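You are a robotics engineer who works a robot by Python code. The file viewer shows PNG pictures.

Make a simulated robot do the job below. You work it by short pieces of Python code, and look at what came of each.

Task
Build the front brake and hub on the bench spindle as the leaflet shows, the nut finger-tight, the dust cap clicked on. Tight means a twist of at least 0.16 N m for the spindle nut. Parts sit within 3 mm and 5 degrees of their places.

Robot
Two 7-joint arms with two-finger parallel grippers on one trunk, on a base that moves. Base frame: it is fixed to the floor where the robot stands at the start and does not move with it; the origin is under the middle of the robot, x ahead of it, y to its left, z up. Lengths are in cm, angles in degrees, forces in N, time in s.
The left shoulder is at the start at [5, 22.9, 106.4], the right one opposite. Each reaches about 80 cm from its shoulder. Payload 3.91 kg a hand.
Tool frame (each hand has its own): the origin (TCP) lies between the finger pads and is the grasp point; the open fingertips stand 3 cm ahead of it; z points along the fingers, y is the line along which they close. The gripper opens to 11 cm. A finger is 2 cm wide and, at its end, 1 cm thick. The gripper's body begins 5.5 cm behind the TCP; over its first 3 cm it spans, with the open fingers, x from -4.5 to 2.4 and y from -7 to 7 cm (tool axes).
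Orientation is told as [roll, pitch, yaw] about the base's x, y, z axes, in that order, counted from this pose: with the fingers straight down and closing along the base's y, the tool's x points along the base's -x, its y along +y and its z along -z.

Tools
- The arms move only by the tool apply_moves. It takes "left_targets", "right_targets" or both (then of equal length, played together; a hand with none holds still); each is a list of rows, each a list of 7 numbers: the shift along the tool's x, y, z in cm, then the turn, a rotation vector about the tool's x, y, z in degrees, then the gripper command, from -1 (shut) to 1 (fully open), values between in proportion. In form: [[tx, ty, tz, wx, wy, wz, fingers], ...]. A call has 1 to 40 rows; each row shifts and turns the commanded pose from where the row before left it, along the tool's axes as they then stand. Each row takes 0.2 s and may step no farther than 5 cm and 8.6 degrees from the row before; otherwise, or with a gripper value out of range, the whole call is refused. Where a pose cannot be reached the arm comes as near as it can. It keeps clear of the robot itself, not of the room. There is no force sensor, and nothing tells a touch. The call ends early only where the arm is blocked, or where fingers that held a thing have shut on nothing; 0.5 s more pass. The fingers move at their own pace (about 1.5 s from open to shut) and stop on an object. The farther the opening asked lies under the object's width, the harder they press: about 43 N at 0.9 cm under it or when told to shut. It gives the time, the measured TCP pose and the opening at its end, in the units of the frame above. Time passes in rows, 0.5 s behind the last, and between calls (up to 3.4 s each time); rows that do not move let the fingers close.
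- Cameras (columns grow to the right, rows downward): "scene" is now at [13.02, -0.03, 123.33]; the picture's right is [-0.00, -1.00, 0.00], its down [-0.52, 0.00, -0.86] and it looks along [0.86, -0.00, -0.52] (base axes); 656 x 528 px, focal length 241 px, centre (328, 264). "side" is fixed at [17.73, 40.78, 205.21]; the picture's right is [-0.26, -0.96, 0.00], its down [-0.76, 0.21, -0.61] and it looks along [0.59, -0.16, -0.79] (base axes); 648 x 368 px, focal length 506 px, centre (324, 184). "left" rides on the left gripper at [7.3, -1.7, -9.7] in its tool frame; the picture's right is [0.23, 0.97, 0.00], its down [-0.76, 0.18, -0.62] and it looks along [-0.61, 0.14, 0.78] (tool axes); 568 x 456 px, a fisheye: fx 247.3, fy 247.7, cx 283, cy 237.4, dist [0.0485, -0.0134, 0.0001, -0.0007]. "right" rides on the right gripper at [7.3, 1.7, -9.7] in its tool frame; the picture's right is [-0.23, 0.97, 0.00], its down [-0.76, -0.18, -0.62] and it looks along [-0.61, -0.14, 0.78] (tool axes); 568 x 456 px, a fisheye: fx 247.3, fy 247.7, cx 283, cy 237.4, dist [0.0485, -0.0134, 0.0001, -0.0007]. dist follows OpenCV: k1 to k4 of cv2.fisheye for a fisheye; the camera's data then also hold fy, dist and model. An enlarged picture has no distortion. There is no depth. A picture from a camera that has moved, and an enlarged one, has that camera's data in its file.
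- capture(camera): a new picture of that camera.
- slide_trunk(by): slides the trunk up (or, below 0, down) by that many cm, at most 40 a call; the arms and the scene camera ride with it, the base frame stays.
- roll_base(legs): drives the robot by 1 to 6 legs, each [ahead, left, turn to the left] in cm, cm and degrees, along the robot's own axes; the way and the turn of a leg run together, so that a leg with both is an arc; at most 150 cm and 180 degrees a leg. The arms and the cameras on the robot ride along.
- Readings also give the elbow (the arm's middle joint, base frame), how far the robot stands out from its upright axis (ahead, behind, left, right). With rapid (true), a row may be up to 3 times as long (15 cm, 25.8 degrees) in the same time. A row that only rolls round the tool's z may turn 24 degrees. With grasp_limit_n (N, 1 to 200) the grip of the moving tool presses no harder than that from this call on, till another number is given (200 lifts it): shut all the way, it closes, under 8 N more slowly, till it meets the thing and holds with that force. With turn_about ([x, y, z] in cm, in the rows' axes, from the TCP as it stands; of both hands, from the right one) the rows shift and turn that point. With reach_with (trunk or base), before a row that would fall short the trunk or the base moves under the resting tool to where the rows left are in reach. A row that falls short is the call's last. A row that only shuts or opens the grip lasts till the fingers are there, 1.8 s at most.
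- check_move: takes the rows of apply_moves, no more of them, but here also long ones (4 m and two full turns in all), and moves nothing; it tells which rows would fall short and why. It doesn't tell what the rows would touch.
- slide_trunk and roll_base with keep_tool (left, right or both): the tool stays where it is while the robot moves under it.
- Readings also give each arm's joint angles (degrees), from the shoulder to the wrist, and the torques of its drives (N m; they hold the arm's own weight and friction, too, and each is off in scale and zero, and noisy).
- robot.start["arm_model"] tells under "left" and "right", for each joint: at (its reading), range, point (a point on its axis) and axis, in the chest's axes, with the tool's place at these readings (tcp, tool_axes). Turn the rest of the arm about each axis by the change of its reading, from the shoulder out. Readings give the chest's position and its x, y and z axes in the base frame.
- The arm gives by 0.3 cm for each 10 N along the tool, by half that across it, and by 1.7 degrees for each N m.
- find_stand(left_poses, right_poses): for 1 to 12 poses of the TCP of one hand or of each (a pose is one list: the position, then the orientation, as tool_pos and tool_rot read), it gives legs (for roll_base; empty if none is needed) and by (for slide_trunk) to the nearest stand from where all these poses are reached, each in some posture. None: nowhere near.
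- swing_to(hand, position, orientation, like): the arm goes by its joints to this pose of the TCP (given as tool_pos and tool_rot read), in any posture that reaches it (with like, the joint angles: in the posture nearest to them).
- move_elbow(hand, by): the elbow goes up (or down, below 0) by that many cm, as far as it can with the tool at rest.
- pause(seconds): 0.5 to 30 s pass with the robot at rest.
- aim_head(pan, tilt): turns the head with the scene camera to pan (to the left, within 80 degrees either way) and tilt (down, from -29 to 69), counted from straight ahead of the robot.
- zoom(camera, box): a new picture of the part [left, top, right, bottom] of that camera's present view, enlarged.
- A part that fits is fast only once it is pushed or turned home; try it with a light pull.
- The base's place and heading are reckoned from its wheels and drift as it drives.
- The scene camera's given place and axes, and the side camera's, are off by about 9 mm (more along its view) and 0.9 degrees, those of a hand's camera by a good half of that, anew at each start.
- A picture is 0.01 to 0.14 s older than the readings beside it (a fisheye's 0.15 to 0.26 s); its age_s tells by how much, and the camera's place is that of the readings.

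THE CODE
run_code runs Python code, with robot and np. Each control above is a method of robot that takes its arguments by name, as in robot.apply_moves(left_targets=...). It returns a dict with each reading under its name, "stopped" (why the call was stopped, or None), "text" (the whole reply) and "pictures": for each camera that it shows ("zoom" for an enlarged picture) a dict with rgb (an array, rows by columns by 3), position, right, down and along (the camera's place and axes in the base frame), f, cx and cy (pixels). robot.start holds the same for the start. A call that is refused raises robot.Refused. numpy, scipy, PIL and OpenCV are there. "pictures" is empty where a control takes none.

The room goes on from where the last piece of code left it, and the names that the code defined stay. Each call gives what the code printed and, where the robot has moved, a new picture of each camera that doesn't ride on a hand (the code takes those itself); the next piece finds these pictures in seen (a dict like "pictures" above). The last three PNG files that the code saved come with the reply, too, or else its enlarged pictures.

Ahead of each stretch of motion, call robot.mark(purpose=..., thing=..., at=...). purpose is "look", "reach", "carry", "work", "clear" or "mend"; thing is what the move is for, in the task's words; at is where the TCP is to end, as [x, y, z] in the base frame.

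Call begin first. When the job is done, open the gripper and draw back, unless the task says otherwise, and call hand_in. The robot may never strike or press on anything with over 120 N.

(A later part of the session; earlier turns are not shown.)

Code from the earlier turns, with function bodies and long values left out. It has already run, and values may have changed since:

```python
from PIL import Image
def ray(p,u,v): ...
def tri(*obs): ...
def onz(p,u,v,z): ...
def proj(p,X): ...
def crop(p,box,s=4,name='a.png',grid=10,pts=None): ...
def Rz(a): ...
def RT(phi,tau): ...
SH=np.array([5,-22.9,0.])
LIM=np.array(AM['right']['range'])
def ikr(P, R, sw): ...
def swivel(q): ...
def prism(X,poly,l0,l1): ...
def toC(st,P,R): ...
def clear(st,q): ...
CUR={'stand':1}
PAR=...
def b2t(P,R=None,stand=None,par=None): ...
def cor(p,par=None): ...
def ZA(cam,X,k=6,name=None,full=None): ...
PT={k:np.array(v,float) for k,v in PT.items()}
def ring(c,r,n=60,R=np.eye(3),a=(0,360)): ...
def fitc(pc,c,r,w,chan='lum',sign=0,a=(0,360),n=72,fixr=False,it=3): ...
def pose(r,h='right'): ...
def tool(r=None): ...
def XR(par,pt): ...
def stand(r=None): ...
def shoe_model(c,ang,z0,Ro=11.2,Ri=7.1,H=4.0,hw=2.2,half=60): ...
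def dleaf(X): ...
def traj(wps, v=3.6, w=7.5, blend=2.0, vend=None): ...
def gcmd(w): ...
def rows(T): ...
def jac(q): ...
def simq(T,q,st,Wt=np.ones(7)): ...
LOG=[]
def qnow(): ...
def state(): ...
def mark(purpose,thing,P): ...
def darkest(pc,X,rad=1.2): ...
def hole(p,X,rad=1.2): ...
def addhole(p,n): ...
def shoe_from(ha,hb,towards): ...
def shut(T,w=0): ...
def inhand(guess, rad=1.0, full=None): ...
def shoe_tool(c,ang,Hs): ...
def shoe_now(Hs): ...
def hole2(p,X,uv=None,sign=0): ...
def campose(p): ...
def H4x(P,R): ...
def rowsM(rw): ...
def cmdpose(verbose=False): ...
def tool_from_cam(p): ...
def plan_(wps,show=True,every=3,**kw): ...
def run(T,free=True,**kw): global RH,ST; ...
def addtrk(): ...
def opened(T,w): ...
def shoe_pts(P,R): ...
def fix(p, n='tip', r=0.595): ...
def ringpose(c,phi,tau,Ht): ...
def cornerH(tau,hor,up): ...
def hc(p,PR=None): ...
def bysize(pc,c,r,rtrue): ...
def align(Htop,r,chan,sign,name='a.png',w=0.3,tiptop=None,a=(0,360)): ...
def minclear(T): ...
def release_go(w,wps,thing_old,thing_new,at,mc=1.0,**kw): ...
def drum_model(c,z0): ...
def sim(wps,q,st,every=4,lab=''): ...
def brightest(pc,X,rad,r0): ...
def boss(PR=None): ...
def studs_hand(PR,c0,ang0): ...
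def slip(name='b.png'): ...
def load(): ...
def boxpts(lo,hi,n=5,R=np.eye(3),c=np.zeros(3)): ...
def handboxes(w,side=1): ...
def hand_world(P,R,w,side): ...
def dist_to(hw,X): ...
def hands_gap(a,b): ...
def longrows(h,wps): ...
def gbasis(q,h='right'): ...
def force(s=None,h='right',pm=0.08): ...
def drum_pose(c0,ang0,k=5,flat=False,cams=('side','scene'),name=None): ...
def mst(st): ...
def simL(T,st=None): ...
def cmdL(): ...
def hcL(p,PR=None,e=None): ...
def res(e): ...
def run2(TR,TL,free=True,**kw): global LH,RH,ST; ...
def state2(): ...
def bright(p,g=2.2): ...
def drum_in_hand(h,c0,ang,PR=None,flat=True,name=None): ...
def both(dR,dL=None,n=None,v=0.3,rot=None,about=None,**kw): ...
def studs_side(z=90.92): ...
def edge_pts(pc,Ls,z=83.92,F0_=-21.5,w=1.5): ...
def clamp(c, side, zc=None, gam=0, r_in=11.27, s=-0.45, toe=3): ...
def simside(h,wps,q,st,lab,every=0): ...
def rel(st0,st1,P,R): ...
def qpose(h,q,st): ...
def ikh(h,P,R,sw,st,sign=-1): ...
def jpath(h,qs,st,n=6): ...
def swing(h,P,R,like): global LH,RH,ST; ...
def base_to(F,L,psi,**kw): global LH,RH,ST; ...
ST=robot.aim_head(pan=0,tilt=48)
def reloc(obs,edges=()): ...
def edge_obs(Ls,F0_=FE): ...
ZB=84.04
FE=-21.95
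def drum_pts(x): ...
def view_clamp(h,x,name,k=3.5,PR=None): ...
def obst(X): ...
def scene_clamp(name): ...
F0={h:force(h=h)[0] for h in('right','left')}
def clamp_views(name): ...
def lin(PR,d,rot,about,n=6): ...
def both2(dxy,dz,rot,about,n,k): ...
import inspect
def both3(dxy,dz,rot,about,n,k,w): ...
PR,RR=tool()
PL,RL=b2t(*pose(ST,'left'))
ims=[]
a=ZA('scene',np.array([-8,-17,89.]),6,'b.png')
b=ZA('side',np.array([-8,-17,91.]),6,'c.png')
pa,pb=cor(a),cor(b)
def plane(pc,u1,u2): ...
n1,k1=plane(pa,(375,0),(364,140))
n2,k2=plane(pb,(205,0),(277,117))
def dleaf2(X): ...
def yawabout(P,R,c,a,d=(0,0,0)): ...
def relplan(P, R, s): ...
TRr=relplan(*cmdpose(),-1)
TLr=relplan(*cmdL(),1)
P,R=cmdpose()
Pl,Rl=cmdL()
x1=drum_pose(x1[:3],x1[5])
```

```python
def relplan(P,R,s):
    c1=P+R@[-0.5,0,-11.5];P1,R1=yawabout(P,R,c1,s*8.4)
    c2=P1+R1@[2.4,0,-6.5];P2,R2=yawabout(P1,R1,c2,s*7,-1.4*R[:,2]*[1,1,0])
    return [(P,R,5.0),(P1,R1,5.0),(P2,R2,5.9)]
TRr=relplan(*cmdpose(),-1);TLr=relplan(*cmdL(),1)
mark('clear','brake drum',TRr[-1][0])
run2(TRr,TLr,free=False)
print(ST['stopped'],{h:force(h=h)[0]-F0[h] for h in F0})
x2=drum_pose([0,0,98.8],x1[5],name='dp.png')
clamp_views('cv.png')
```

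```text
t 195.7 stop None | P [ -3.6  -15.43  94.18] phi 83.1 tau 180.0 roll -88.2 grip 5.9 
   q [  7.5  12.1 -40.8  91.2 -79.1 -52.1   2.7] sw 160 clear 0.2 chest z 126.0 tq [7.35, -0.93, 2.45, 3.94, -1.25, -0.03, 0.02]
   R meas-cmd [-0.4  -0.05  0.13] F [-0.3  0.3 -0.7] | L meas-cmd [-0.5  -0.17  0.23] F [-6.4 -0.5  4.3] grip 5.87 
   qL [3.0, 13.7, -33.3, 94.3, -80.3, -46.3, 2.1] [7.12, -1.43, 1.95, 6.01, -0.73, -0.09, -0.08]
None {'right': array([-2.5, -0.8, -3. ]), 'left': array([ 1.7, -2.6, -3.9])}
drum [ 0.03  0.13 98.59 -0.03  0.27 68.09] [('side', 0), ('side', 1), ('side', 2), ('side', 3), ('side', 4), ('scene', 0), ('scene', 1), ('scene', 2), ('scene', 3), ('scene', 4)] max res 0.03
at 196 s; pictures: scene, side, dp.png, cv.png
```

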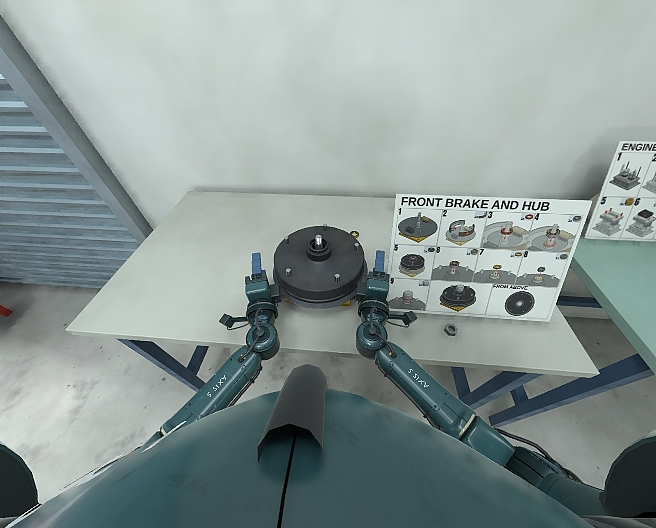

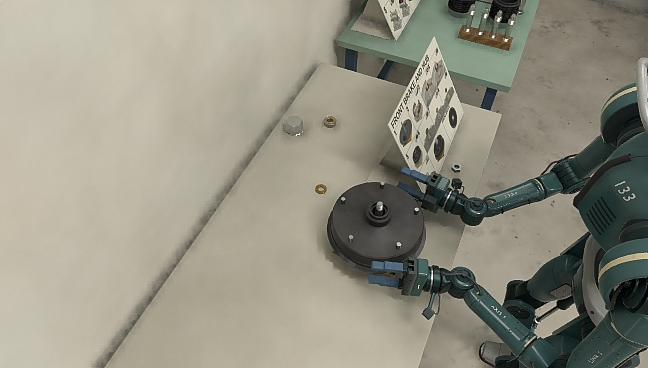

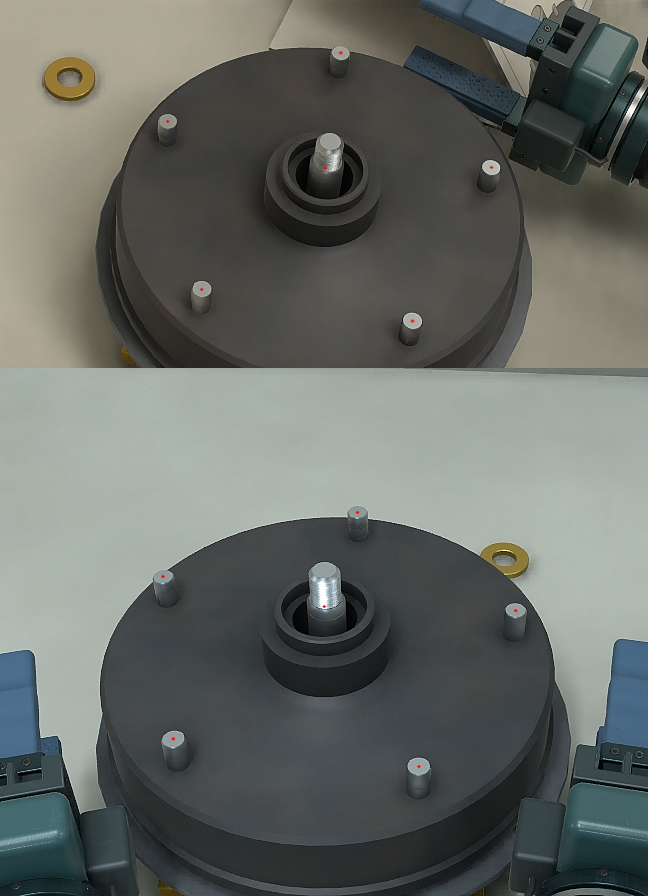

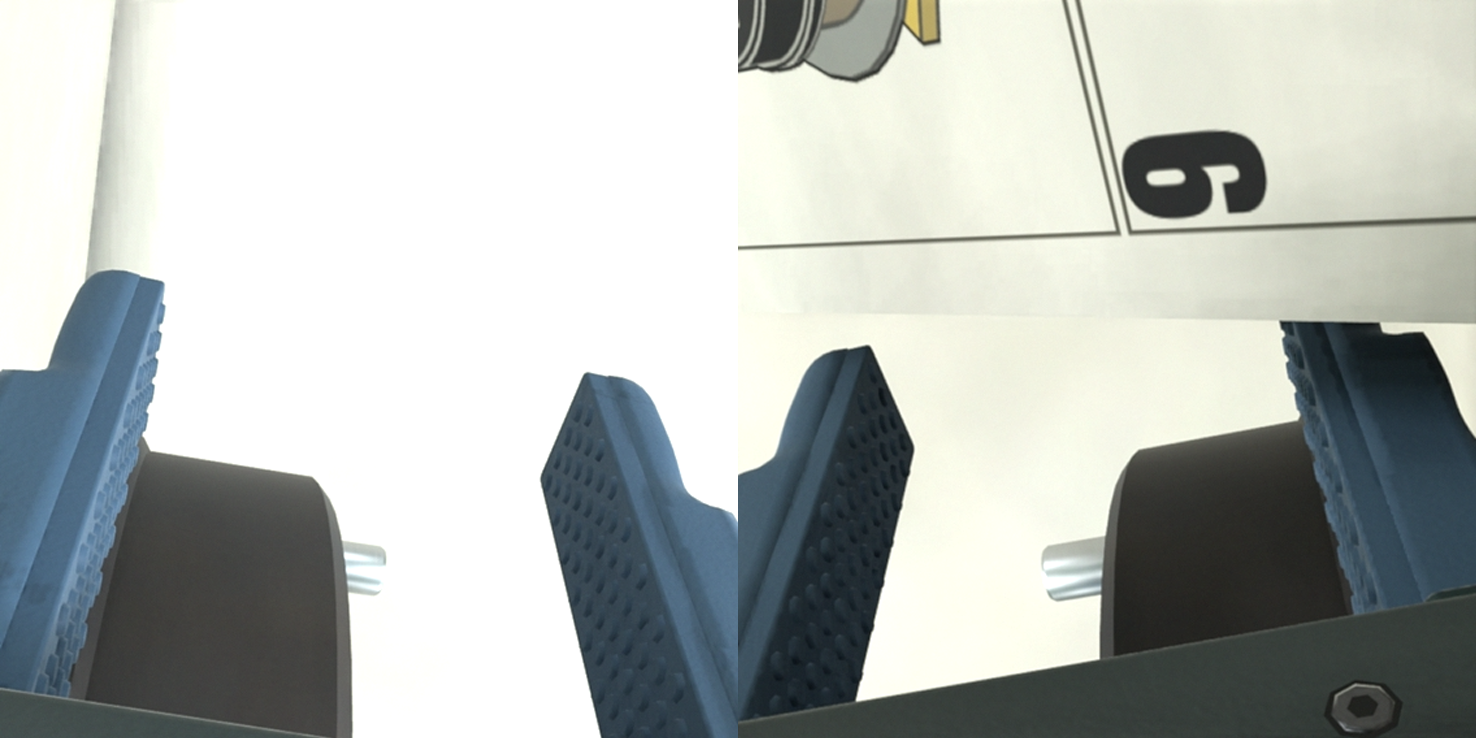

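```python
PT['drum']=x2[:3]
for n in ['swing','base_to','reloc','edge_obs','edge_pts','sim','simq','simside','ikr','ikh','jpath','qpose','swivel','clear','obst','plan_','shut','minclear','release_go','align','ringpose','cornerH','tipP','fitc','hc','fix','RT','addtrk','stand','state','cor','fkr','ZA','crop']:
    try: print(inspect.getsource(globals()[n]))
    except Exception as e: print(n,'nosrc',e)
print(robot.start['text'][:1500]);print(PAR,CUR,PT)
```

```text
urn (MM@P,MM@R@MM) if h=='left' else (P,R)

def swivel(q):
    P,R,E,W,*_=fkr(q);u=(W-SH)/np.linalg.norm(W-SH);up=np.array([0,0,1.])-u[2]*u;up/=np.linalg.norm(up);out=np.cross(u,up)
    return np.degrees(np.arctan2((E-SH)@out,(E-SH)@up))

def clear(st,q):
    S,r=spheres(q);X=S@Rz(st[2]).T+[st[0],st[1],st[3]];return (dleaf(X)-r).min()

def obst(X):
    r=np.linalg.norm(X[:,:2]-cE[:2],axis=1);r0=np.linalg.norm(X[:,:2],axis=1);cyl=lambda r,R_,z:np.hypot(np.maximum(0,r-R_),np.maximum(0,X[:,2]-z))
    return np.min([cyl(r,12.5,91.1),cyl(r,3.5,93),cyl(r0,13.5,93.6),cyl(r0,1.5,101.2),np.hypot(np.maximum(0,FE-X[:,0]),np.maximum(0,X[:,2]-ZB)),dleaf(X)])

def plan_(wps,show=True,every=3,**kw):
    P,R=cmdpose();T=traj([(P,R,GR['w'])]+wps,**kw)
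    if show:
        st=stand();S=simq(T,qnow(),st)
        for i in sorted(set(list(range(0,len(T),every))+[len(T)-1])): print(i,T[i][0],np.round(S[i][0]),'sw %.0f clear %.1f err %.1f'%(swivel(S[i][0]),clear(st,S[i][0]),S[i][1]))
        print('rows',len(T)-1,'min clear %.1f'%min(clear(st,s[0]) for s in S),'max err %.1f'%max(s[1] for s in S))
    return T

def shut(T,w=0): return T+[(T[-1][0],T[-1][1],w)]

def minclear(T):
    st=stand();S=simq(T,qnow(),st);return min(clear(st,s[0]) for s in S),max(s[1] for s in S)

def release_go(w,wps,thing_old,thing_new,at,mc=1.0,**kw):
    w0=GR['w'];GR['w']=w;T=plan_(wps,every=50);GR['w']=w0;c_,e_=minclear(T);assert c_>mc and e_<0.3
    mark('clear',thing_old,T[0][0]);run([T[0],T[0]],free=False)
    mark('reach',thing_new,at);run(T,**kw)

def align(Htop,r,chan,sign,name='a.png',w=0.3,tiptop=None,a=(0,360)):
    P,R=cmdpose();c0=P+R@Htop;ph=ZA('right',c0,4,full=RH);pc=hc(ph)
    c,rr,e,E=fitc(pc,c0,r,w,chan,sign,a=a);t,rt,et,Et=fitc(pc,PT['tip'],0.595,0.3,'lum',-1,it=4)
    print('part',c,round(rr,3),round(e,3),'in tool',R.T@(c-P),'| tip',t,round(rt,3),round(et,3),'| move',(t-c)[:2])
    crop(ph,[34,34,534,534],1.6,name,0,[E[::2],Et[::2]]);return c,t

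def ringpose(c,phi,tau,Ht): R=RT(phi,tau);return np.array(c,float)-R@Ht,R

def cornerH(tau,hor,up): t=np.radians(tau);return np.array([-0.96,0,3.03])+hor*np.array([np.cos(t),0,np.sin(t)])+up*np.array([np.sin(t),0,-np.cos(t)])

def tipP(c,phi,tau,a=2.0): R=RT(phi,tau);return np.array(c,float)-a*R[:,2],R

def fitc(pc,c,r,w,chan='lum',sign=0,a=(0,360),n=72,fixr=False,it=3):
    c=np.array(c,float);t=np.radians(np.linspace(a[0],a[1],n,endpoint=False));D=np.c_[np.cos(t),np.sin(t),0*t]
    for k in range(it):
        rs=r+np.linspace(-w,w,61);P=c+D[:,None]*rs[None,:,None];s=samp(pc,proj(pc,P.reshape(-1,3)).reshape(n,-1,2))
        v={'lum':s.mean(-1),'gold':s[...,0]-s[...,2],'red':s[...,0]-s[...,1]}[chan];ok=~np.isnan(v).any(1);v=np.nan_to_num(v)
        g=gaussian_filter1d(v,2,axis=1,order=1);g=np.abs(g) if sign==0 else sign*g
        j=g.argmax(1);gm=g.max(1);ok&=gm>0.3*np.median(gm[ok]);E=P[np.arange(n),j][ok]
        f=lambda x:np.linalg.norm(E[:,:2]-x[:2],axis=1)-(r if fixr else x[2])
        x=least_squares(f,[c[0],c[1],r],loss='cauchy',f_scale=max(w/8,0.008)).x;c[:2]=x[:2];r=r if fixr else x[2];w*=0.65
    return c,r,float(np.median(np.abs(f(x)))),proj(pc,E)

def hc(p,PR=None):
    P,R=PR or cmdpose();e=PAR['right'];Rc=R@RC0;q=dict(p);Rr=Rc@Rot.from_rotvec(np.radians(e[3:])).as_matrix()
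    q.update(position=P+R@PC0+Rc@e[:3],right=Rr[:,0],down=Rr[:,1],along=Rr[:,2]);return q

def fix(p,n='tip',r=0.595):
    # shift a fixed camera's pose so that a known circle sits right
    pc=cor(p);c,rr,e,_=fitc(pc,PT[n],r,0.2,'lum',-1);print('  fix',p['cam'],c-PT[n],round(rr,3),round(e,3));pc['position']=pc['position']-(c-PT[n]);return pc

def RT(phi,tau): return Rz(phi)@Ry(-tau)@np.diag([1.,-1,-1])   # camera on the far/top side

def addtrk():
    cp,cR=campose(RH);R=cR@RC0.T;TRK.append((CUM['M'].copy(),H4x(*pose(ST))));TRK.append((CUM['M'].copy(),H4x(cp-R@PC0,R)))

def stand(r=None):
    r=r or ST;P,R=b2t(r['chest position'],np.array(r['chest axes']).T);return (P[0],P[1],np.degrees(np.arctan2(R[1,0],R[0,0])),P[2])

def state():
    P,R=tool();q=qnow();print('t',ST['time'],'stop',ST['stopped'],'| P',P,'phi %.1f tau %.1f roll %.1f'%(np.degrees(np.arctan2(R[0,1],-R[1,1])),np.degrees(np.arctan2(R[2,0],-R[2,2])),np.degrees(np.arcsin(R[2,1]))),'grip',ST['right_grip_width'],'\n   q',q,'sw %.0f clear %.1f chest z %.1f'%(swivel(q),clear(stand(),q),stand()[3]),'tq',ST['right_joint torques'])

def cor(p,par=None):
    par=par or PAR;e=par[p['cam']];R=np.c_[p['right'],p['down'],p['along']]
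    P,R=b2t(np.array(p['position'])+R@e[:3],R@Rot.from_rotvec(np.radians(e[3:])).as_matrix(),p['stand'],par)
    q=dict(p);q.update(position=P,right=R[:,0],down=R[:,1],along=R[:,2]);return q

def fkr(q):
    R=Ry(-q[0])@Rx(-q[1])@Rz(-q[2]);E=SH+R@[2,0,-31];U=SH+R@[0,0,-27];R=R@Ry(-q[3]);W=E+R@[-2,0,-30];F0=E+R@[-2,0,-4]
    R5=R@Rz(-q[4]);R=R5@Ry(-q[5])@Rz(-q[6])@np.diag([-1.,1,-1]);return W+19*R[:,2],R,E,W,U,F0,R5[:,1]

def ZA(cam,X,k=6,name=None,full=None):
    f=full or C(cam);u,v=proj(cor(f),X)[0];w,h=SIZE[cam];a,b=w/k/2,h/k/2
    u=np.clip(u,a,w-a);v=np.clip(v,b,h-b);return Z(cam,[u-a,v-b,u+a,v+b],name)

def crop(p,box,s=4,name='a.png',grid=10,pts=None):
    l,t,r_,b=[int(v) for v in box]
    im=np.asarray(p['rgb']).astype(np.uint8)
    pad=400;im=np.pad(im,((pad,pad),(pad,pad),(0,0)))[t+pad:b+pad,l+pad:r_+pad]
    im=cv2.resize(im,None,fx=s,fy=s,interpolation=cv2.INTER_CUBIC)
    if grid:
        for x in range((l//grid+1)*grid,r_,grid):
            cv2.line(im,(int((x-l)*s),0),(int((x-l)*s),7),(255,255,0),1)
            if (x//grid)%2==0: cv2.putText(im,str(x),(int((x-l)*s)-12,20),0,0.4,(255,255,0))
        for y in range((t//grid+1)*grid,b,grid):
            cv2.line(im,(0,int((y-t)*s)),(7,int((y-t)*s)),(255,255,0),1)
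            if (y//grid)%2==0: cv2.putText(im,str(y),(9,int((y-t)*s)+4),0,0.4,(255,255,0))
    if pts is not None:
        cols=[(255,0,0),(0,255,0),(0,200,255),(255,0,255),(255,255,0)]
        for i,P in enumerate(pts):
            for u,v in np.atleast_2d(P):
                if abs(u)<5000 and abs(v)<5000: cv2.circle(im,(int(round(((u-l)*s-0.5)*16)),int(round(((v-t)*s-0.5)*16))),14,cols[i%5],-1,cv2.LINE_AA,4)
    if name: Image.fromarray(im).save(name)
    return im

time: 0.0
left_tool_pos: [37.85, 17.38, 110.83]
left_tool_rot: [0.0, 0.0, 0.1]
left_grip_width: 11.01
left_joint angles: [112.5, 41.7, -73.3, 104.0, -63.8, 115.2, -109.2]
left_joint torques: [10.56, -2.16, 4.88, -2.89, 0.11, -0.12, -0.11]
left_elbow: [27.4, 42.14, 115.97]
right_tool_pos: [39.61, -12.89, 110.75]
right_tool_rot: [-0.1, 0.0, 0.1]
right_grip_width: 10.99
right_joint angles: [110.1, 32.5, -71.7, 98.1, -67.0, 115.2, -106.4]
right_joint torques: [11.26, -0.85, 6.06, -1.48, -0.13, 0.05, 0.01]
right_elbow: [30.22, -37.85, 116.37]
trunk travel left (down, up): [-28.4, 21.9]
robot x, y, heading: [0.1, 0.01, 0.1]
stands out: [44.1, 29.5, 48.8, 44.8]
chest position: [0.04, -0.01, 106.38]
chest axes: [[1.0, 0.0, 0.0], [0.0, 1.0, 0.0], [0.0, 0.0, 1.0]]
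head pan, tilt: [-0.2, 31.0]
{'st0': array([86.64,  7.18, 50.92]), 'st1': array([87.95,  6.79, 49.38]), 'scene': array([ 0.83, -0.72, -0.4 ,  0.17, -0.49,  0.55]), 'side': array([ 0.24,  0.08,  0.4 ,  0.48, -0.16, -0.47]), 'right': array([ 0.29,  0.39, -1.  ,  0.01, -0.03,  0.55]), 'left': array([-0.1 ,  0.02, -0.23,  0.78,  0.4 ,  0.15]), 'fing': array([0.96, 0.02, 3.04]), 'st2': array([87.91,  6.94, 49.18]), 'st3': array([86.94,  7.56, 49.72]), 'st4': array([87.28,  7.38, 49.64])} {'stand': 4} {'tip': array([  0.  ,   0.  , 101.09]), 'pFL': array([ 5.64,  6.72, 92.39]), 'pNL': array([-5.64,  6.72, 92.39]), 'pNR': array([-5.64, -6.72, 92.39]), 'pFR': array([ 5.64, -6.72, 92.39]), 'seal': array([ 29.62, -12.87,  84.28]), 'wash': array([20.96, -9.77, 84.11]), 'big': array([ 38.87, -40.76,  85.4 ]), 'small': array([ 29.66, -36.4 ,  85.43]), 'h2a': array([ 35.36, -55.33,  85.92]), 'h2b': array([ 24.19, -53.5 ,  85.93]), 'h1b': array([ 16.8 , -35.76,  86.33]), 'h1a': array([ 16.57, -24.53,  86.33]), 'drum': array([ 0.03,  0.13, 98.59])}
at 196 s; pictures: none, as the robot has not moved
```

```python
def pt(R): return (round(np.degrees(np.arctan2(R[0,1],-R[1,1]))),round(np.degrees(np.arctan2(R[2,0],-R[2,2]))))
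for T,q0,st,S in LOG[:40]:
    print(S['time'],len(T)-1,np.round(st,1),T[-1][0],pt(T[-1][1]),round(T[-1][2],1),np.round(S['right_joint angles']),'L',np.round(S['left_joint angles']) if len(T)>25 else '')
print(SH, [ (j['range']) for j in robot.start['arm_model']['right']['joints']] if 'joints' in robot.start['arm_model']['right'] else robot.start['arm_model']['right'])
```

```text
22.5 21 [-41.5 -23.7  49.5 126.2] [ 28.85 -56.4  108.89] (171, -12) 7.0 [ 102.  112.  -93.   76. -100.   85. -157.] L 
24.4 7 [-41.6 -23.8  49.5 126.3] [ 29.01 -56.75  93.71] (171, -12) 7.0 [ 104.  107. -125.   69.  -91.   57. -156.] L 
26.7 7 [-41.6 -23.7  49.5 126.2] [ 29.01 -56.76  87.71] (171, -12) 0 [ 100.   97. -145.   61.  -70.   40. -162.] L 
32.8 29 [-41.5 -23.7  49.5 126.2] [-0.39 -9.35 95.42] (180, -12) 0.0 [  86.   51. -110.  122. -116.   78.  -53.] L [ 112.   42.  -73.  104.  -64.  115. -109.]
34.7 8 [-41.5 -23.7  49.5 126.2] [-0.24 -9.28 92.77] (180, -12) 0.0 [  83.   50. -112.  120. -119.   76.  -53.] L 
35.5 1 [-41.6 -23.7  49.5 126.2] [-0.24 -9.28 92.77] (180, -12) 6 [  82.   50. -112.  120. -119.   76.  -53.] L 
39.8 19 [-41.5 -23.7  49.5 126.2] [ 14.35 -30.06  92.72] (91, -10) 6 [  80.   86. -108.  108. -104.   73.  -16.] L 
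42.1 6 [-41.5 -23.7  49.5 126.4] [ 14.25 -30.06  87.72] (91, -10) 0 [  81.   81. -118.  103. -104.   64.  -14.] L 
47.2 23 [-41.6 -23.7  49.5 126.2] [ 0.53  9.21 95.57] (0, -10) 0.0 [  85.   23. -104.   72.  -79.   72.   95.] L 
49.0 8 [-41.6 -23.7  49.5 126.2] [ 0.61  9.19 92.87] (0, -10) 0.0 [  82.   22. -105.   69.  -80.   70.   94.] L 
49.8 1 [-41.6 -23.7  49.5 126.2] [ 0.61  9.19 92.87] (0, -10) 6.0 [  82.   22. -105.   69.  -80.   70.   93.] L 
53.9 18 [-41.6 -23.7  49.5 126.2] [ 28.71 -13.03  89.62] (10, 29) 7.0 [  84.   57. -120.   79. -122.   46.   84.] L 
56.1 6 [-41.6 -23.7  49.5 126.2] [ 28.79 -13.12  87.03] (10, 29) 0 [  82.   54. -122.   76. -124.   43.   88.] L 
59.8 17 [-41.7 -23.8  49.5 126.2] [ -0.99  -0.08 104.9 ] (5, 29) 0.0 [  99.   31. -110.  116. -112.   92.  130.] L 
62.5 12 [-41.6 -23.8  49.5 126.4] [-0.98 -0.14 93.72] (5, 29) 0.0 [  88.   27. -118.  109. -125.   84.  136.] L 
63.3 1 [-41.6 -23.7  49.5 126.1] [-0.98 -0.14 93.72] (5, 29) 6.4 [  87.   27. -118.  109. -125.   84.  136.] L 
68.8 25 [-41.5 -23.7  49.5 126.1] [ 38.09 -40.81  90.17] (0, 29) 7.2 [  81.   81. -122.   64.  -96.   29.   46.] L [ 113.   42.  -74.  104.  -64.  115. -109.]
71.1 6 [-41.5 -23.7  49.5 126.6] [ 38.22 -40.97  87.12] (0, 29) 0 [  74.   77. -123.   58.  -90.   24.   44.] L 
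76.5 25 [-41.5 -23.7  49.5 126.6] [ -0.69  -0.12 105.02] (5, 29) 0.0 [  96.   33. -105.  116. -114.   95.  128.] L [ 113.   42.  -74.  104.  -63.  115. -110.]
79.1 12 [-41.5 -23.6  49.5 126.2] [-0.64 -0.08 94.43] (5, 29) 0.0 [  85.   29. -112.  109. -126.   87.  133.] L 
79.8 1 [-41.6 -23.7  49.5 126.3] [-0.64 -0.08 94.43] (5, 29) 6.8 [  84.   29. -113.  109. -126.   87.  133.] L 
83.0 14 [-41.6 -23.7  49.5 126.3] [ 30.28  -1.5  104.84] (10, 29) 9.6 [  93.   44. -105.   67. -110.   67.   69.] L 
88.1 8 [-42.5   2.9  49.5 126.1] [29.42 25.01 92.97] (10, 29) 0 [  80.   40. -106.   58. -115.   55.   73.] L 
90.1 6 [-42.6   3.1  49.5 126. ] [29.37 25.19 96.45] (10, 29) 0.0 [  84.   42. -105.   62. -115.   59.   73.] L 
94.2 9 [-42.6   3.1  49.5 126.1] [29.4  25.13 92.98] (15, 16) 0 [  78.   36. -100.   44.  -98.   61.   48.] L 
96.5 11 [-42.5   3.1  49.5 126. ] [29.43 25.07 94.1 ] (15, 16) 0.0 [ 79.  37. -99.  45. -97.  61.  48.] L 
98.6 9 [-42.2   3.1  49.6 126.1] [29.43 25.07 94.9 ] (15, 16) 0.0 [ 79.  37. -99.  46. -97.  62.  48.] L 
100.9 10 [-42.2   3.1  49.5 126.1] [25.43 25.47 94.4 ] (18, 16) 0.0 [  81.   42. -101.   60. -102.   62.   57.] L 
103.9 8 [-42.3   3.1  49.5 126. ] [28.43 25.61 93.03] (8, 16) 0 [  79.   36. -100.   46. -100.   63.   57.] L 
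107.3 16 [-42.5   3.1  49.6 126. ] [15.05 27.3  93.03] (16, 16) 0.0 [  82.   42. -105.   81. -110.   66.   81.] L 
108.5 5 [-42.3   3.1  49.5 126. ] [15.05 27.3  93.63] (16, 16) 0.0 [  82.   42. -105.   81. -110.   66.   82.] L 
112.6 18 [-42.3   3.2  49.6 125.9] [ 0.3  29.61 93.08] (34, 16) 0.0 [  82.   36. -107.  101. -119.   70.   90.] L 
138.2 19 [-42.5   3.2  49.5 125.9] [-16.56  22.99  93.08] (83, 16) 0.0 [  79.   33. -112.  128. -132.   69.   73.] L 
162.6 14 [-74.   21.2  -0.1 126.1] [-28.   5. 102.] (45, 45) 8.0 [  81.   63. -101.  121. -124.   33.   27.] L 
168.6 12 [-74.1  21.3  -0.1 126. ] [-26.32   9.91  86.69] (180, 180) 7.6 [  6.  21. -51.  86. -88. -46.  23.] L 
[  5.  -22.9   0. ] {'at': [110.1, 32.54, -71.66, 98.11, -67.0, 115.16, -106.42], 'range': [[-66.0, 170.0], [-23.0, 147.0], [-147.0, 147.0], [2.0, 144.0], [-164.0, 164.0], [-115.0, 115.0], [-172.0, 172.0]], 'point': [[5.0, -16.46, 0.0], [5.0, -22.9, 0.0], [12.36, -27.9, 2.69], [30.28, -37.97, 9.92], [34.41, -30.48, 14.71], [39.63, -12.77, 23.39], [39.63, -12.77, 17.89]], 'axis': [[0.0, -1.0, 0.0], [0.3437, 0.0, -0.9391], [0.7917, -0.5379, 0.2897], [-0.4852, -0.2652, 0.8332], [0.2559, 0.8681, 0.4253], [-0.9592, 0.2826, 0.0004], [-0.0004, 0.0002, -1.0]], 'slides': [False, False, False, False, False, False, False], 'tcp': [39.63, -12.77, 4.39], 'tool_axes': [[-1.0, 0.0, 0.0004], [0.0, 1.0, 0.0002], [-0.0004, 0.0002, -1.0]]}
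at 196 s; pictures: none, as the robot has not moved
```

```python
pn1=ZA('scene',[-14.4,-33.7,84.5],12);pn2=ZA('side',[-14.4,-33.7,84.5],12)
Image.fromarray(np.vstack([crop(pn1,[228,164,428,364],4,None,10),crop(pn2,[224,84,424,284],4,None,10)])).save('a.png')
for st in [(-42.5,L_,psi,z) for L_ in(-24,-16,-8) for psi in(49.5,40,30) for z in(127.5,)]:
    out=[]
    for nm,P,R in(('nut',[-14.4,-33.7,87.1],RT(0,0)),('spin',[0,0,102.6],RT(0,0)),('brg',ringpose([0,0,98.4],5,29,cornerH(29,.2,.55))[0],RT(5,29)),('small',ringpose([29.66,-36.4,84.7],0,29,cornerH(29,.2,.55))[0],RT(0,29)),('cap',[38.2,-29.3,88.5],RT(0,25))):
        ok=[]
        for sw in range(-20,181,10):
            for q in ikr(*toC(st,np.array(P,float),R),sw):
                m=np.minimum(q-LIM[:,0],LIM[:,1]-q)[:6].min()
                if q[5]>0 and m>3 and clear(st,q)>1: ok.append((sw,round(q[3])))
        out.append('%s %s'%(nm,(ok[0][0],ok[-1][0],ok[0][1]) if ok else None))
    print(st,out)
```

```text
(-42.5, -24, 49.5, 127.5) ['nut None', 'spin (50, 100, 101)', 'brg (40, 100, 112)', 'small (50, 60, 85)', 'cap (40, 80, 52)']
(-42.5, -24, 40, 127.5) ['nut None', 'spin (40, 100, 91)', 'brg (40, 100, 103)', 'small (50, 60, 79)', 'cap (40, 70, 38)']
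(-42.5, -24, 30, 127.5) ['nut None', 'spin (30, 110, 79)', 'brg (30, 180, 93)', 'small (50, 50, 70)', 'cap None']
(-42.5, -16, 49.5, 127.5) ['nut None', 'spin (50, 100, 117)', 'brg (50, 100, 128)', 'small (20, 40, 82)', 'cap (40, 70, 53)']
(-42.5, -16, 40, 127.5) ['nut None', 'spin (50, 100, 108)', 'brg (40, 90, 120)', 'small (50, 50, 78)', 'cap (40, 70, 42)']
(-42.5, -16, 30, 127.5) ['nut None', 'spin (40, 100, 98)', 'brg (30, 100, 111)', 'small (50, 50, 71)', 'cap None']
(-42.5, -8, 49.5, 127.5) ['nut None', 'spin (40, 100, 130)', 'brg None', 'small (0, 40, 75)', 'cap (40, 70, 48)']
(-42.5, -8, 40, 127.5) ['nut None', 'spin (50, 100, 122)', 'brg (50, 90, 134)', 'small None', 'cap (40, 70, 40)']
(-42.5, -8, 30, 127.5) ['nut None', 'spin (50, 100, 112)', 'brg (40, 100, 126)', 'small None', 'cap None']
at 196 s; pictures: a.png
```

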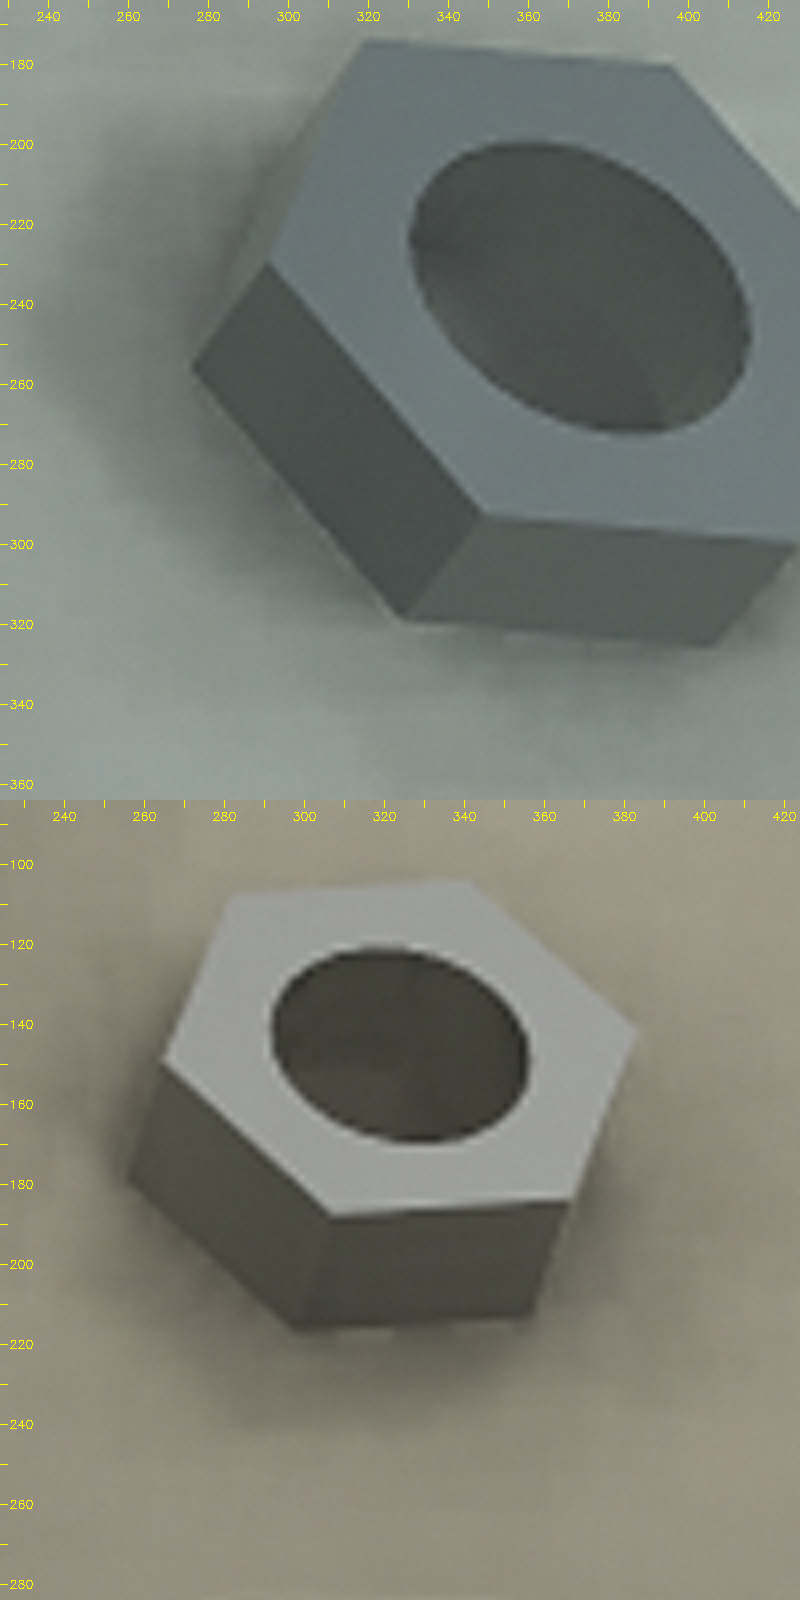

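```python
c1,c2=cor(pn1),cor(pn2)
U1=np.array([(364,41),(672,65),(800,543),(483,513),(267,262)])/4+[228,164]
U2=(np.array([(232,895),(469,879),(639,1028),(572,1198),(330,1215),(162,1060)])-[0,800])/4+[224,84]
B1=np.array([(190,368),(402,619),(714,647)])/4+[228,164];B2=(np.array([(127,1178),(294,1331),(533,1314)])-[0,800])/4+[224,84]
print(tri([(c1,(371.5,236)),(c2,(324.3,145.3))]) if False else '')
for z in(85.2,85.3):
    A=np.array([onz(c1,*u,z) for u in U1]);B=np.array([onz(c2,*u,z) for u in U2]);print(A[:,:2].tolist() and np.round(A[:,:2],2).tolist());print(np.round(B[:,:2],2).tolist(),B.mean(0))
print([onz(c1,*u,83.9) for u in B1],[onz(c2,*u,83.9) for u in B2])
d=B-B.mean(0);print(np.hypot(d[:,0],d[:,1]),np.degrees(np.arctan2(d[:,1],d[:,0]))%60)
print(fitc(c1,B.mean(0),0.82,0.3,'lum',1)[:3],fitc(c2,B.mean(0),0.82,0.3,'lum',1)[:3])
PT['nut']=B.mean(0)
for st in [(F_,L_,psi,126.2) for F_,L_,psi in[(-42.5,-22,20),(-42.5,-22,10),(-42.5,-22,0),(-42.5,-16,30),(-42.5,-16,49.5),(-42.5,-8,49.5),(-46,-26,10),(-48,-26,20),(-52,-34,45)]]:
    out=[]
    for nm,P,R in(('nut',[-14.4,-34.5,87.1],RT(0,0)),('spin',[0,0,102.6],RT(0,0))):
        ok=[]
        for sw in range(-180,181,10):
            for q in ikr(*toC(st,np.array(P,float),R),sw):
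                m=np.minimum(q-LIM[:,0],LIM[:,1]-q)[:6].min()
                if q[5]>0 and m>1: ok.append((sw,round(clear(st,q),1),np.round(q).astype(int).tolist()))
        out.append('%s %s'%(nm,(ok[0],ok[len(ok)//2],ok[-1]) if ok else None))
    print(st,*out,sep='\n   ')
```

```text
[[-12.7, -33.68], [-12.71, -35.25], [-15.41, -35.2], [-15.38, -33.64], [-14.04, -32.87]]
[[-12.75, -35.11], [-14.12, -35.88], [-15.45, -35.1], [-15.42, -33.52], [-14.04, -32.74], [-12.71, -33.56]] [-14.08 -34.32  85.2 ]
[[-12.75, -33.63], [-12.77, -35.2], [-15.47, -35.15], [-15.43, -33.59], [-14.09, -32.82]]
[[-12.75, -35.02], [-14.12, -35.79], [-15.45, -35.0], [-15.42, -33.43], [-14.04, -32.65], [-12.71, -33.47]] [-14.08 -34.23  85.3 ]
[array([-13.97, -32.93,  83.9 ]), array([-15.33, -33.7 ,  83.9 ]), array([-15.36, -35.27,  83.9 ])] [array([-12.72, -33.67,  83.9 ]), array([-14.05, -32.86,  83.9 ]), array([-15.42, -33.64,  83.9 ])]
[1.55 1.56 1.57 1.56 1.58 1.56] [29.15 28.67 29.64 29.18 28.52 28.87]
(array([-14.1, -34.4,  85.3]), np.float64(0.8285466960413137), 0.0038176720312022017) (array([-14.08, -34.23,  85.3 ]), np.float64(0.8265250162951436), 0.004227123840163771)
(-42.5, -22, 20, 126.2)
   nut ((60, np.float64(0.4), [89, 47, -145, 136, -137, 56, 125]), (110, np.float64(0.4), [11, 59, -58, 136, -142, 87, 87]), (150, np.float64(0.4), [-20, 29, -19, 136, -160, 106, 54]))
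   spin ((30, np.float64(11.2), [116, -14, -140, 72, -38, 54, 76]), (90, np.float64(7.6), [86, 1, -93, 72, -93, 86, 91]), (140, np.float64(3.4), [59, -7, -53, 72, -136, 113, 79]))
(-42.5, -22, 10, 126.2)
   nut ((60, np.float64(0.4), [91, 35, -142, 130, -128, 53, 118]), (110, np.float64(0.4), [32, 51, -76, 130, -137, 88, 85]), (150, np.float64(0.4), [-5, 29, -32, 130, -158, 108, 55]))
   spin ((50, np.float64(11.2), [104, -20, -123, 58, -56, 67, 77]), (100, np.float64(7.7), [81, -14, -86, 58, -101, 91, 81]), (140, np.float64(6.5), [62, -20, -56, 58, -138, 108, 72]))
(-42.5, -22, 0, 126.2)
   nut ((-150, np.float64(0.4), [-16, -21, -10, 124, 156, 109, -4]), (100, np.float64(0.4), [55, 41, -97, 124, -129, 81, 87]), (150, np.float64(0.4), [7, 25, -43, 124, -156, 109, 52]))
   spin None
(-42.5, -16, 30, 126.2)
   nut ((60, np.float64(0.4), [9, 86, -72, 142, -148, 60, 102]), (100, np.float64(0.4), [-51, 51, 2, 142, -148, 81, 67]), (140, np.float64(0.4), [-45, 14, 14, 142, -160, 98, 33]))
   spin ((40, np.float64(11.2), [120, 11, -139, 98, -58, 49, 92]), (80, np.float64(9.0), [94, 26, -103, 98, -88, 78, 102]), (120, np.float64(-1.9), [62, 22, -62, 98, -115, 108, 96]))
(-42.5, -16, 49.5, 126.2)
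   nut None
   spin ((50, np.float64(11.2), [127, 39, -146, 117, -75, 52, 109]), (80, np.float64(9.3), [97, 54, -108, 117, -92, 78, 112]), (120, np.float64(-5.8), [46, 46, -45, 117, -113, 111, 105]))
(-42.5, -8, 49.5, 126.2)
   nut ((-150, np.float64(0.4), [34, -7, 135, 136, 160, 106, -94]), (-30, np.float64(0.4), [161, 77, 90, 136, 148, 38, 165]), (110, np.float64(0.4), [-57, -19, 57, 136, -142, 87, -2]))
   spin ((40, np.float64(11.2), [-37, 140, 13, 130, -76, 41, 106]), (80, np.float64(9.3), [104, 70, -116, 130, -95, 77, 109]), (120, np.float64(-5.3), [27, 55, -26, 130, -112, 113, 101]))
(-46, -26, 10, 126.2)
   nut ((-160, np.float64(0.4), [-11, -14, -10, 122, 163, 112, 11]), (100, np.float64(0.4), [54, 44, -93, 122, -128, 81, 92]), (160, np.float64(0.4), [1, 18, -32, 122, -163, 112, 49]))
   spin None
(-48, -26, 20, 126.2)
   nut ((60, np.float64(0.4), [92, 41, -140, 126, -122, 52, 116]), (110, np.float64(0.4), [28, 52, -66, 126, -134, 88, 86]), (150, np.float64(0.4), [-4, 27, -25, 126, -156, 109, 57]))
   spin ((30, np.float64(11.2), [105, -21, -144, 44, -33, 66, 64]), (90, np.float64(10.0), [86, -11, -92, 44, -92, 86, 74]), (150, np.float64(8.9), [66, -19, -41, 44, -149, 105, 64]))
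(-52, -34, 45, 126.2)
   nut ((60, np.float64(0.4), [92, 61, -143, 130, -127, 53, 126]), (110, np.float64(0.4), [-4, 58, -31, 130, -136, 88, 94]), (150, np.float64(0.4), [-17, 24, -3, 130, -157, 108, 63]))
   spin ((-160, np.float64(11.2), [61, -17, 13, 50, 159, 109, 46]), (90, np.float64(9.0), [86, 14, -91, 50, -92, 86, 81]), (160, np.float64(8.0), [62, -1, -23, 50, -159, 109, 64]))
at 196 s; pictures: none, as the robot has not moved
```

```python
PT['nut']=np.array([-14.06,-34.42,85.2])
def obst(X):
    r0=np.linalg.norm(X[:,:2],axis=1);cyl=lambda r,R_,z:np.hypot(np.maximum(0,r-R_),np.maximum(0,X[:,2]-z))
    return np.min([cyl(r0,13.4,89.5),cyl(r0,12.4,95),cyl(r0,10.8,96.7),cyl(r0,3.4,98.6),cyl(r0,1,101.1),np.hypot(np.maximum(0,FE-X[:,0]),np.maximum(0,X[:,2]-ZB)),dleaf2(X)])
st=stand();P,R=cmdpose();Pl,Rl=cmdL()
zR=R[:,2]*[1,1,0];zL=Rl[:,2]*[1,1,0]
TR=traj([(P,R,5.9),(P-5*zR+[0,0,1.0],R,5.9,2.0),(P+[-13,-2,9],Rz(-5)@R,6.4)])
TL=traj([(Pl,Rl,5.9),(Pl+[-4,3,1.0],Rl,5.9,2.0),(np.array([-26,31,96.]),Rz(15)@Rl,5.9)])
print(len(TR),len(TL))
print([round(obst(hand_world(p,r,w,1)[1]),1).item() for p,r,w in TR]);print([round(obst(hand_world(p,r,w,-1)[1]),1).item() for p,r,w in TL])
qa=sim([(t[0],t[1]) for t in TR[1:]],qnow(),st,0,'R');qla=simside('left',[(t[0],t[1]) for t in TL[1:]],np.array(ST['left_joint angles']),st,'L')
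S1=(-42.4,-23.5,49.5,126.1)
Ht=cornerH(29,0.2,0.55)
Pg,Rg=ringpose(PT['small']-[0,0,0.78],0,29,Ht)
for sw in(50,60,70):
    qb=ikh('right',np.array([25,-28,118.]),RT(0,29),sw,S1,1);print(sw,np.round(qb),qpose('right',qb,st)[0])
    print('  swing',[round(obst(hand_world(p,r,6.4,1)[1]),1).item() for p,r in jpath('right',[qa,qb],st,12)])
    print('  base',[round(clear(np.array(st)+(np.array(S1)-st)*t,qb),1).item() for t in np.linspace(0,1,11)])
    sim([(Pg+[0,0,8],Rg),(Pg,Rg)],qb,S1,0,'  down')
print([np.round(p) for p,r in jpath('right',[qa,qb],st,6)])
print(robot.check_move(right_targets=rows(TR+[TR[-1]]*(len(TL)-len(TR))),left_targets=rows(TL))['text'])
```

```text
9 12
[0.9, 1.2, 1.4, 1.7, 1.4, 3.4, 6.5, 8.7, 9.5]
[1.4, 1.9, 3.2, 4.3, 4.6, 4.8, 5.1, 5.4, 6.1, 7.3, 7.6, 7.8]
R rows 8 clear 0.2 err 0.0 margins [ 56.  35. 103.  20.  83.  51. 156.] end [-10.  15. -44. 124. -81. -64. -16.]
L rows 11 clear 3.4 err 0.0 margins [ 32.  37. 114.  23.  81.  56. 156.] end [-34.  35. -16. 121. -83. -59.  16.]
50 [  2. 129. -18. 108. -84.  52.  68.] [-11.76 -57.33 117.93]
  swing [7.7, 6.1, 4.6, 3.4, 2.4, 1.9, 2.1, 3.1, 5.1, 6.8, 9.4, 13.2]
  base [18.5, 15.5, 13.0, 10.9, 9.9, 9.8, 9.9, 11.0, 12.6, 14.4, 16.2]
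  down rows 13 clear 0.1 err 0.0 margins [ 50.  18. 117.  35.  33.  63.  91.] end [ -13.   82.  -20.   87. -131.   42.   72.]
60 [  6. 122. -15. 108. -90.  61.  69.] [-11.76 -57.33 117.93]
  swing [7.8, 6.3, 4.8, 3.5, 2.5, 1.8, 1.8, 2.6, 4.5, 6.4, 9.1, 13.2]
  base [18.5, 15.5, 13.0, 10.9, 9.9, 9.8, 9.9, 11.0, 12.6, 14.4, 16.2]
  down rows 13 clear 0.9 err 0.0 margins [ 63.  25. 111.  35.  34.  54.  95.] end [  -2.   84.  -34.   87. -130.   39.   75.]
70 [ 10. 114. -12. 108. -95.  69.  68.] [-11.76 -57.33 117.93]
  swing [7.9, 6.5, 5.1, 3.8, 2.7, 1.9, 1.6, 2.2, 4.0, 6.1, 8.8, 13.2]
  base [18.5, 15.5, 13.0, 10.9, 9.9, 9.8, 9.9, 11.0, 12.6, 14.4, 16.2]
  down rows 13 clear 1.1 err 0.0 margins [ 72.  33. 104.  35.  34.  46.  96.] end [   6.   85.  -43.   87. -130.   38.   76.]
[array([-13., -18., 103.]), array([-10., -20., 102.]), array([ -9., -26., 100.]), array([ -8., -36., 101.]), array([ -9., -47., 107.]), array([-12., -57., 118.])]
every row is in reach
at 196 s; pictures: scene, side
```

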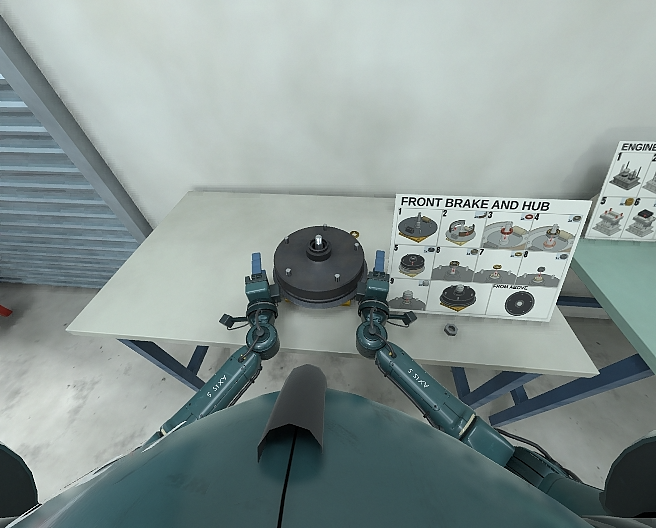

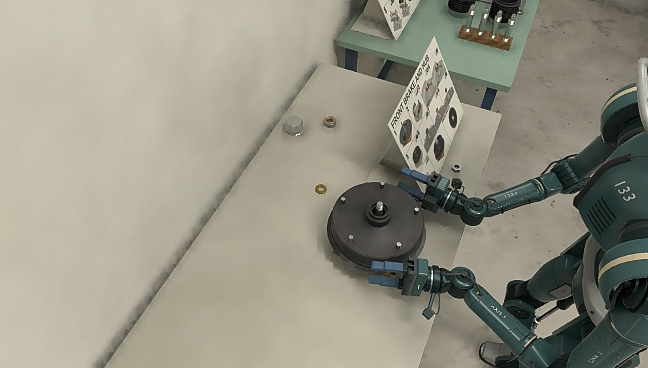

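```python
import io,contextlib,time
def qsim(wps,q,st):
    P,R=qpose('right',q,st);T=traj([(P,R,0)]+[(a,b,0) for a,b in wps],v=4.5);S=simq(T,q,st)
    return S[-1][0],min(clear(st,s[0]) for s in S),max(s[1] for s in S)
t0=time.time()
for L_,psi in((-23.5,49.5),(-28,49.5),(-28,42),(-23.5,42),(-28,35),(-23.5,35),(-32,45),(-19,42)):
  for tau,phi in((29,0),(24,0),(24,-15)):
    s=(-42.4,L_,psi,126.1);H=cornerH(tau,.2,.55);Pg,Rg=ringpose(PT['small']-[0,0,0.78],phi,tau,H);out=[]
    for sw in(60,70,80):
        try: qb=[q for q in ikr(*toC(s,np.array([22,-20,117.]),RT(phi,tau)),sw) if q[5]>0 and q[2]<-60][0]
        except IndexError: out.append(None);continue
        q1,c1_,e1=qsim([(Pg+[0,0,8],Rg),(Pg,Rg)],qb,s);out.append((round(c1_,1).item(),np.round(q1[:4]).astype(int).tolist(),round(swivel(q1))))
    print(L_,psi,tau,phi,out)
print(time.time()-t0)
```

```text
-23.5 49.5 29 0 [None, None, (2.7, [101, 84, -147, 87], 52)]
-23.5 49.5 24 0 [None, None, (4.1, [102, 83, -147, 83], 52)]
-23.5 49.5 24 -15 [None, None, (4.8, [101, 79, -147, 83], 50)]
-28 49.5 29 0 [None, (4.0, [99, 77, -147, 87], 50), (3.9, [99, 77, -146, 87], 50)]
-28 49.5 24 0 [None, (5.1, [100, 76, -147, 83], 49), (5.1, [100, 76, -147, 83], 49)]
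-28 49.5 24 -15 [None, (5.6, [99, 72, -147, 82], 48), (5.3, [95, 73, -141, 82], 51)]
-28 42 29 0 [(3.9, [96, 62, -146, 82], 46), (3.8, [94, 64, -142, 82], 48), (2.8, [85, 67, -128, 82], 56)]
-28 42 24 0 [(5.1, [97, 61, -147, 78], 45), (4.8, [94, 63, -141, 78], 48), (3.8, [86, 66, -127, 78], 57)]
-28 42 24 -15 [(5.5, [96, 57, -146, 76], 44), (4.9, [92, 60, -138, 76], 50), (4.0, [84, 64, -124, 76], 58)]
-23.5 42 29 0 [None, (3.3, [97, 69, -147, 83], 47), (2.9, [92, 71, -138, 83], 51)]
-23.5 42 24 0 [None, (4.5, [98, 68, -147, 79], 46), (3.8, [92, 70, -137, 79], 52)]
-23.5 42 24 -15 [(5.0, [97, 64, -147, 78], 45), (4.9, [97, 64, -146, 78], 46), (4.0, [89, 68, -132, 78], 54)]
-28 35 29 0 [(3.4, [93, 51, -143, 76], 45), (2.6, [87, 55, -131, 76], 54), (1.5, [79, 58, -118, 76], 62)]
-28 35 24 0 [(4.4, [93, 50, -142, 72], 45), (3.5, [87, 54, -130, 72], 54), (2.4, [80, 56, -117, 72], 63)]
-28 35 24 -15 [(4.4, [91, 47, -140, 69], 46), (3.6, [86, 51, -128, 69], 55), (2.4, [79, 53, -115, 69], 64)]
-23.5 35 29 0 [(3.1, [95, 56, -146, 77], 44), (2.6, [91, 59, -137, 77], 50), (1.5, [82, 63, -123, 77], 58)]
-23.5 35 24 0 [(4.3, [95, 55, -146, 73], 43), (3.5, [90, 58, -136, 73], 50), (2.4, [82, 61, -122, 73], 59)]
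-23.5 35 24 -15 [(4.5, [94, 52, -145, 72], 43), (3.6, [89, 56, -133, 72], 52), (2.6, [81, 59, -120, 72], 61)]
-32 45 29 0 [(4.5, [96, 62, -146, 83], 46), (4.3, [93, 63, -141, 83], 49), (3.4, [84, 67, -126, 83], 57)]
-32 45 24 0 [(5.7, [97, 60, -147, 79], 45), (5.3, [94, 63, -140, 79], 49), (4.4, [85, 66, -126, 79], 58)]
-32 45 24 -15 [(6.0, [96, 57, -146, 77], 44), (5.4, [91, 60, -136, 77], 51), (4.5, [83, 63, -122, 77], 59)]
-19 42 29 0 [None, None, (2.6, [99, 76, -147, 82], 48)]
-19 42 24 0 [None, None, (3.8, [99, 74, -147, 79], 47)]
-19 42 24 -15 [None, (4.3, [98, 71, -147, 78], 46), (4.1, [97, 71, -144, 78], 48)]
2.8939833641052246
at 196 s; pictures: none, as the robot has not moved
```

```python
S1=(-42.6,-24,45,126.1)
TR=traj([(P,R,5.9),(P-5*zR+[0,0.2,1.2],R,5.9,2.0),(np.array([-14,-16,104.]),Rz(4)@R,6.2),(np.array([-12,-14,116.]),Rz(12)@R,6.4)])
print(len(TR),[round(obst(hand_world(p,r,w,1)[1]),1).item() for p,r,w in TR])
qa=sim([(t[0],t[1]) for t in TR[1:]],qnow(),st,0,'R')
H=cornerH(27,.2,.55);Pg,Rg=ringpose(PT['small']-[0,0,0.78],-5,27,H)
for Pq,sw in(((20,-12,119),75),((16,-4,119),72),((16,-4,119),80)):
    qb=[q for q in ikr(*toC(S1,np.array(Pq,float),RT(5,27)),sw) if q[5]>0 and q[2]<-60][0];print(sw,np.round(qb),qpose('right',qb,st)[0])
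    print('  swing',[round(obst(hand_world(p,r,6.4,1)[1]),1).item() for p,r in jpath('right',[qa,qb],st,12)]);print('  ',[np.round(p).tolist() for p,r in jpath('right',[qa,qb],st,6)])
    print('  base',[round(clear(np.array(st)+(np.array(S1)-st)*t,qb),1).item() for t in np.linspace(0,1,11)])
    q2=sim([(np.array([27,-30,104.]),Rg),(Pg+[0,0,6],Rg),(Pg,Rg)],qb,S1,0,'  down')
    Ps,Rs=ringpose([0,0,102.5],5,27,H)
    q3=sim([(Pg+[0,0,5],Rg),(np.array([23,-8,106.]),Rs),(Ps+[2,0,2],Rs),(Ps-[0,0,4],Rs)],q2,S1,0,'  spindle')
for t in np.linspace(0,1,5):
    s=np.array(st)+(np.array(S1)-st)*t;p,r=qpose('left',qla,s);print(p,obst(hand_world(p,r,5.9,-1)[1]))
p,r=qpose('left',qla,(-42.6,-24,20,126));print(p,obst(hand_world(p,r,5.9,-1)[1]))
```

```text
12 [0.9, 1.2, 1.4, 1.9, 1.8, 3.7, 6.3, 8.7, 10.2, 11.6, 12.6, 13.0]
R rows 11 clear 0.2 err 0.0 margins [ 62.  35. 105.   6.  84.  51. 126.] end [  9.  16. -40. 138. -44. -64. -46.]
75 [ 126.   55. -120.   98.  -97.   82.   80.] [ -1.06 -37.9  118.93]
  swing [18.1, 21.0, 21.6, 21.0, 19.4, 17.0, 13.2, 9.1, 8.8, 4.2, 3.9, 6.2]
   [[-15.0, -4.0, 125.0], [-20.0, 4.0, 125.0], [-20.0, 5.0, 118.0], [-13.0, -3.0, 111.0], [-4.0, -18.0, 111.0], [-1.0, -38.0, 119.0]]
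  base [13.6, 12.2, 11.3, 11.0, 11.0, 11.0, 11.3, 11.9, 12.7, 13.5, 14.1]
  down rows 16 clear 3.7 err 0.0 margins [44. 64.  5. 40. 43. 33. 86.] end [  96.   73. -142.   83. -121.   34.   86.]
  spindle rows 22 clear 3.7 err 0.0 margins [57. 44.  5. 36. 43. 38. 42.] end [ 106.   21. -123.  108. -107.   75.  130.]
72 [ 119.   41. -114.   93.  -96.   84.   88.] [  1.   -29.19 118.93]
  swing [18.0, 20.8, 21.5, 21.5, 20.2, 18.1, 15.1, 9.9, 7.7, 6.3, 3.5, 5.3]
   [[-14.0, -3.0, 125.0], [-20.0, 6.0, 126.0], [-21.0, 8.0, 119.0], [-15.0, 3.0, 111.0], [-5.0, -11.0, 110.0], [1.0, -29.0, 119.0]]
  base [12.5, 11.6, 11.2, 11.3, 11.0, 11.0, 11.1, 11.3, 11.9, 12.8, 13.8]
  down rows 18 clear 3.5 err 0.0 margins [51. 64.  9. 40. 43. 31. 84.] end [  93.   74. -138.   83. -121.   35.   85.]
  spindle rows 22 clear 3.5 err 0.0 margins [60. 45.  9. 36. 43. 35. 43.] end [ 103.   22. -121.  108. -109.   78.  129.]
80 [ 112.   43. -103.   93. -101.   90.   87.] [  1.   -29.19 118.93]
  swing [17.5, 20.7, 21.5, 21.4, 20.1, 18.1, 15.3, 10.4, 8.5, 5.9, 3.4, 5.3]
   [[-14.0, -4.0, 125.0], [-19.0, 4.0, 126.0], [-20.0, 7.0, 120.0], [-14.0, 2.0, 112.0], [-4.0, -11.0, 111.0], [1.0, -29.0, 119.0]]
  base [12.5, 11.6, 11.2, 11.3, 11.0, 11.0, 11.1, 11.3, 11.9, 12.8, 13.8]
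  down rows 18 clear 2.8 err 0.0 margins [58. 63. 21. 40. 42. 25. 85.] end [  84.   76. -126.   83. -122.   38.   83.]
  spindle rows 22 clear 2.8 err 0.0 margins [67. 49. 21. 36. 42. 28. 46.] end [  96.   26. -112.  108. -114.   85.  126.]
[-26.  31.  96.] 7.842135117268186
[-29.49  31.51  96.02] 9.326845703034317
[-33.69  30.72  96.03] 12.183918301322139
[-38.38  28.54  96.05] 16.311043568974647
[-43.3   24.91  96.07] 21.13657687620272
[-22.56  20.62  95.97] 6.3645154080826725
at 196 s; pictures: none, as the robot has not moved
```

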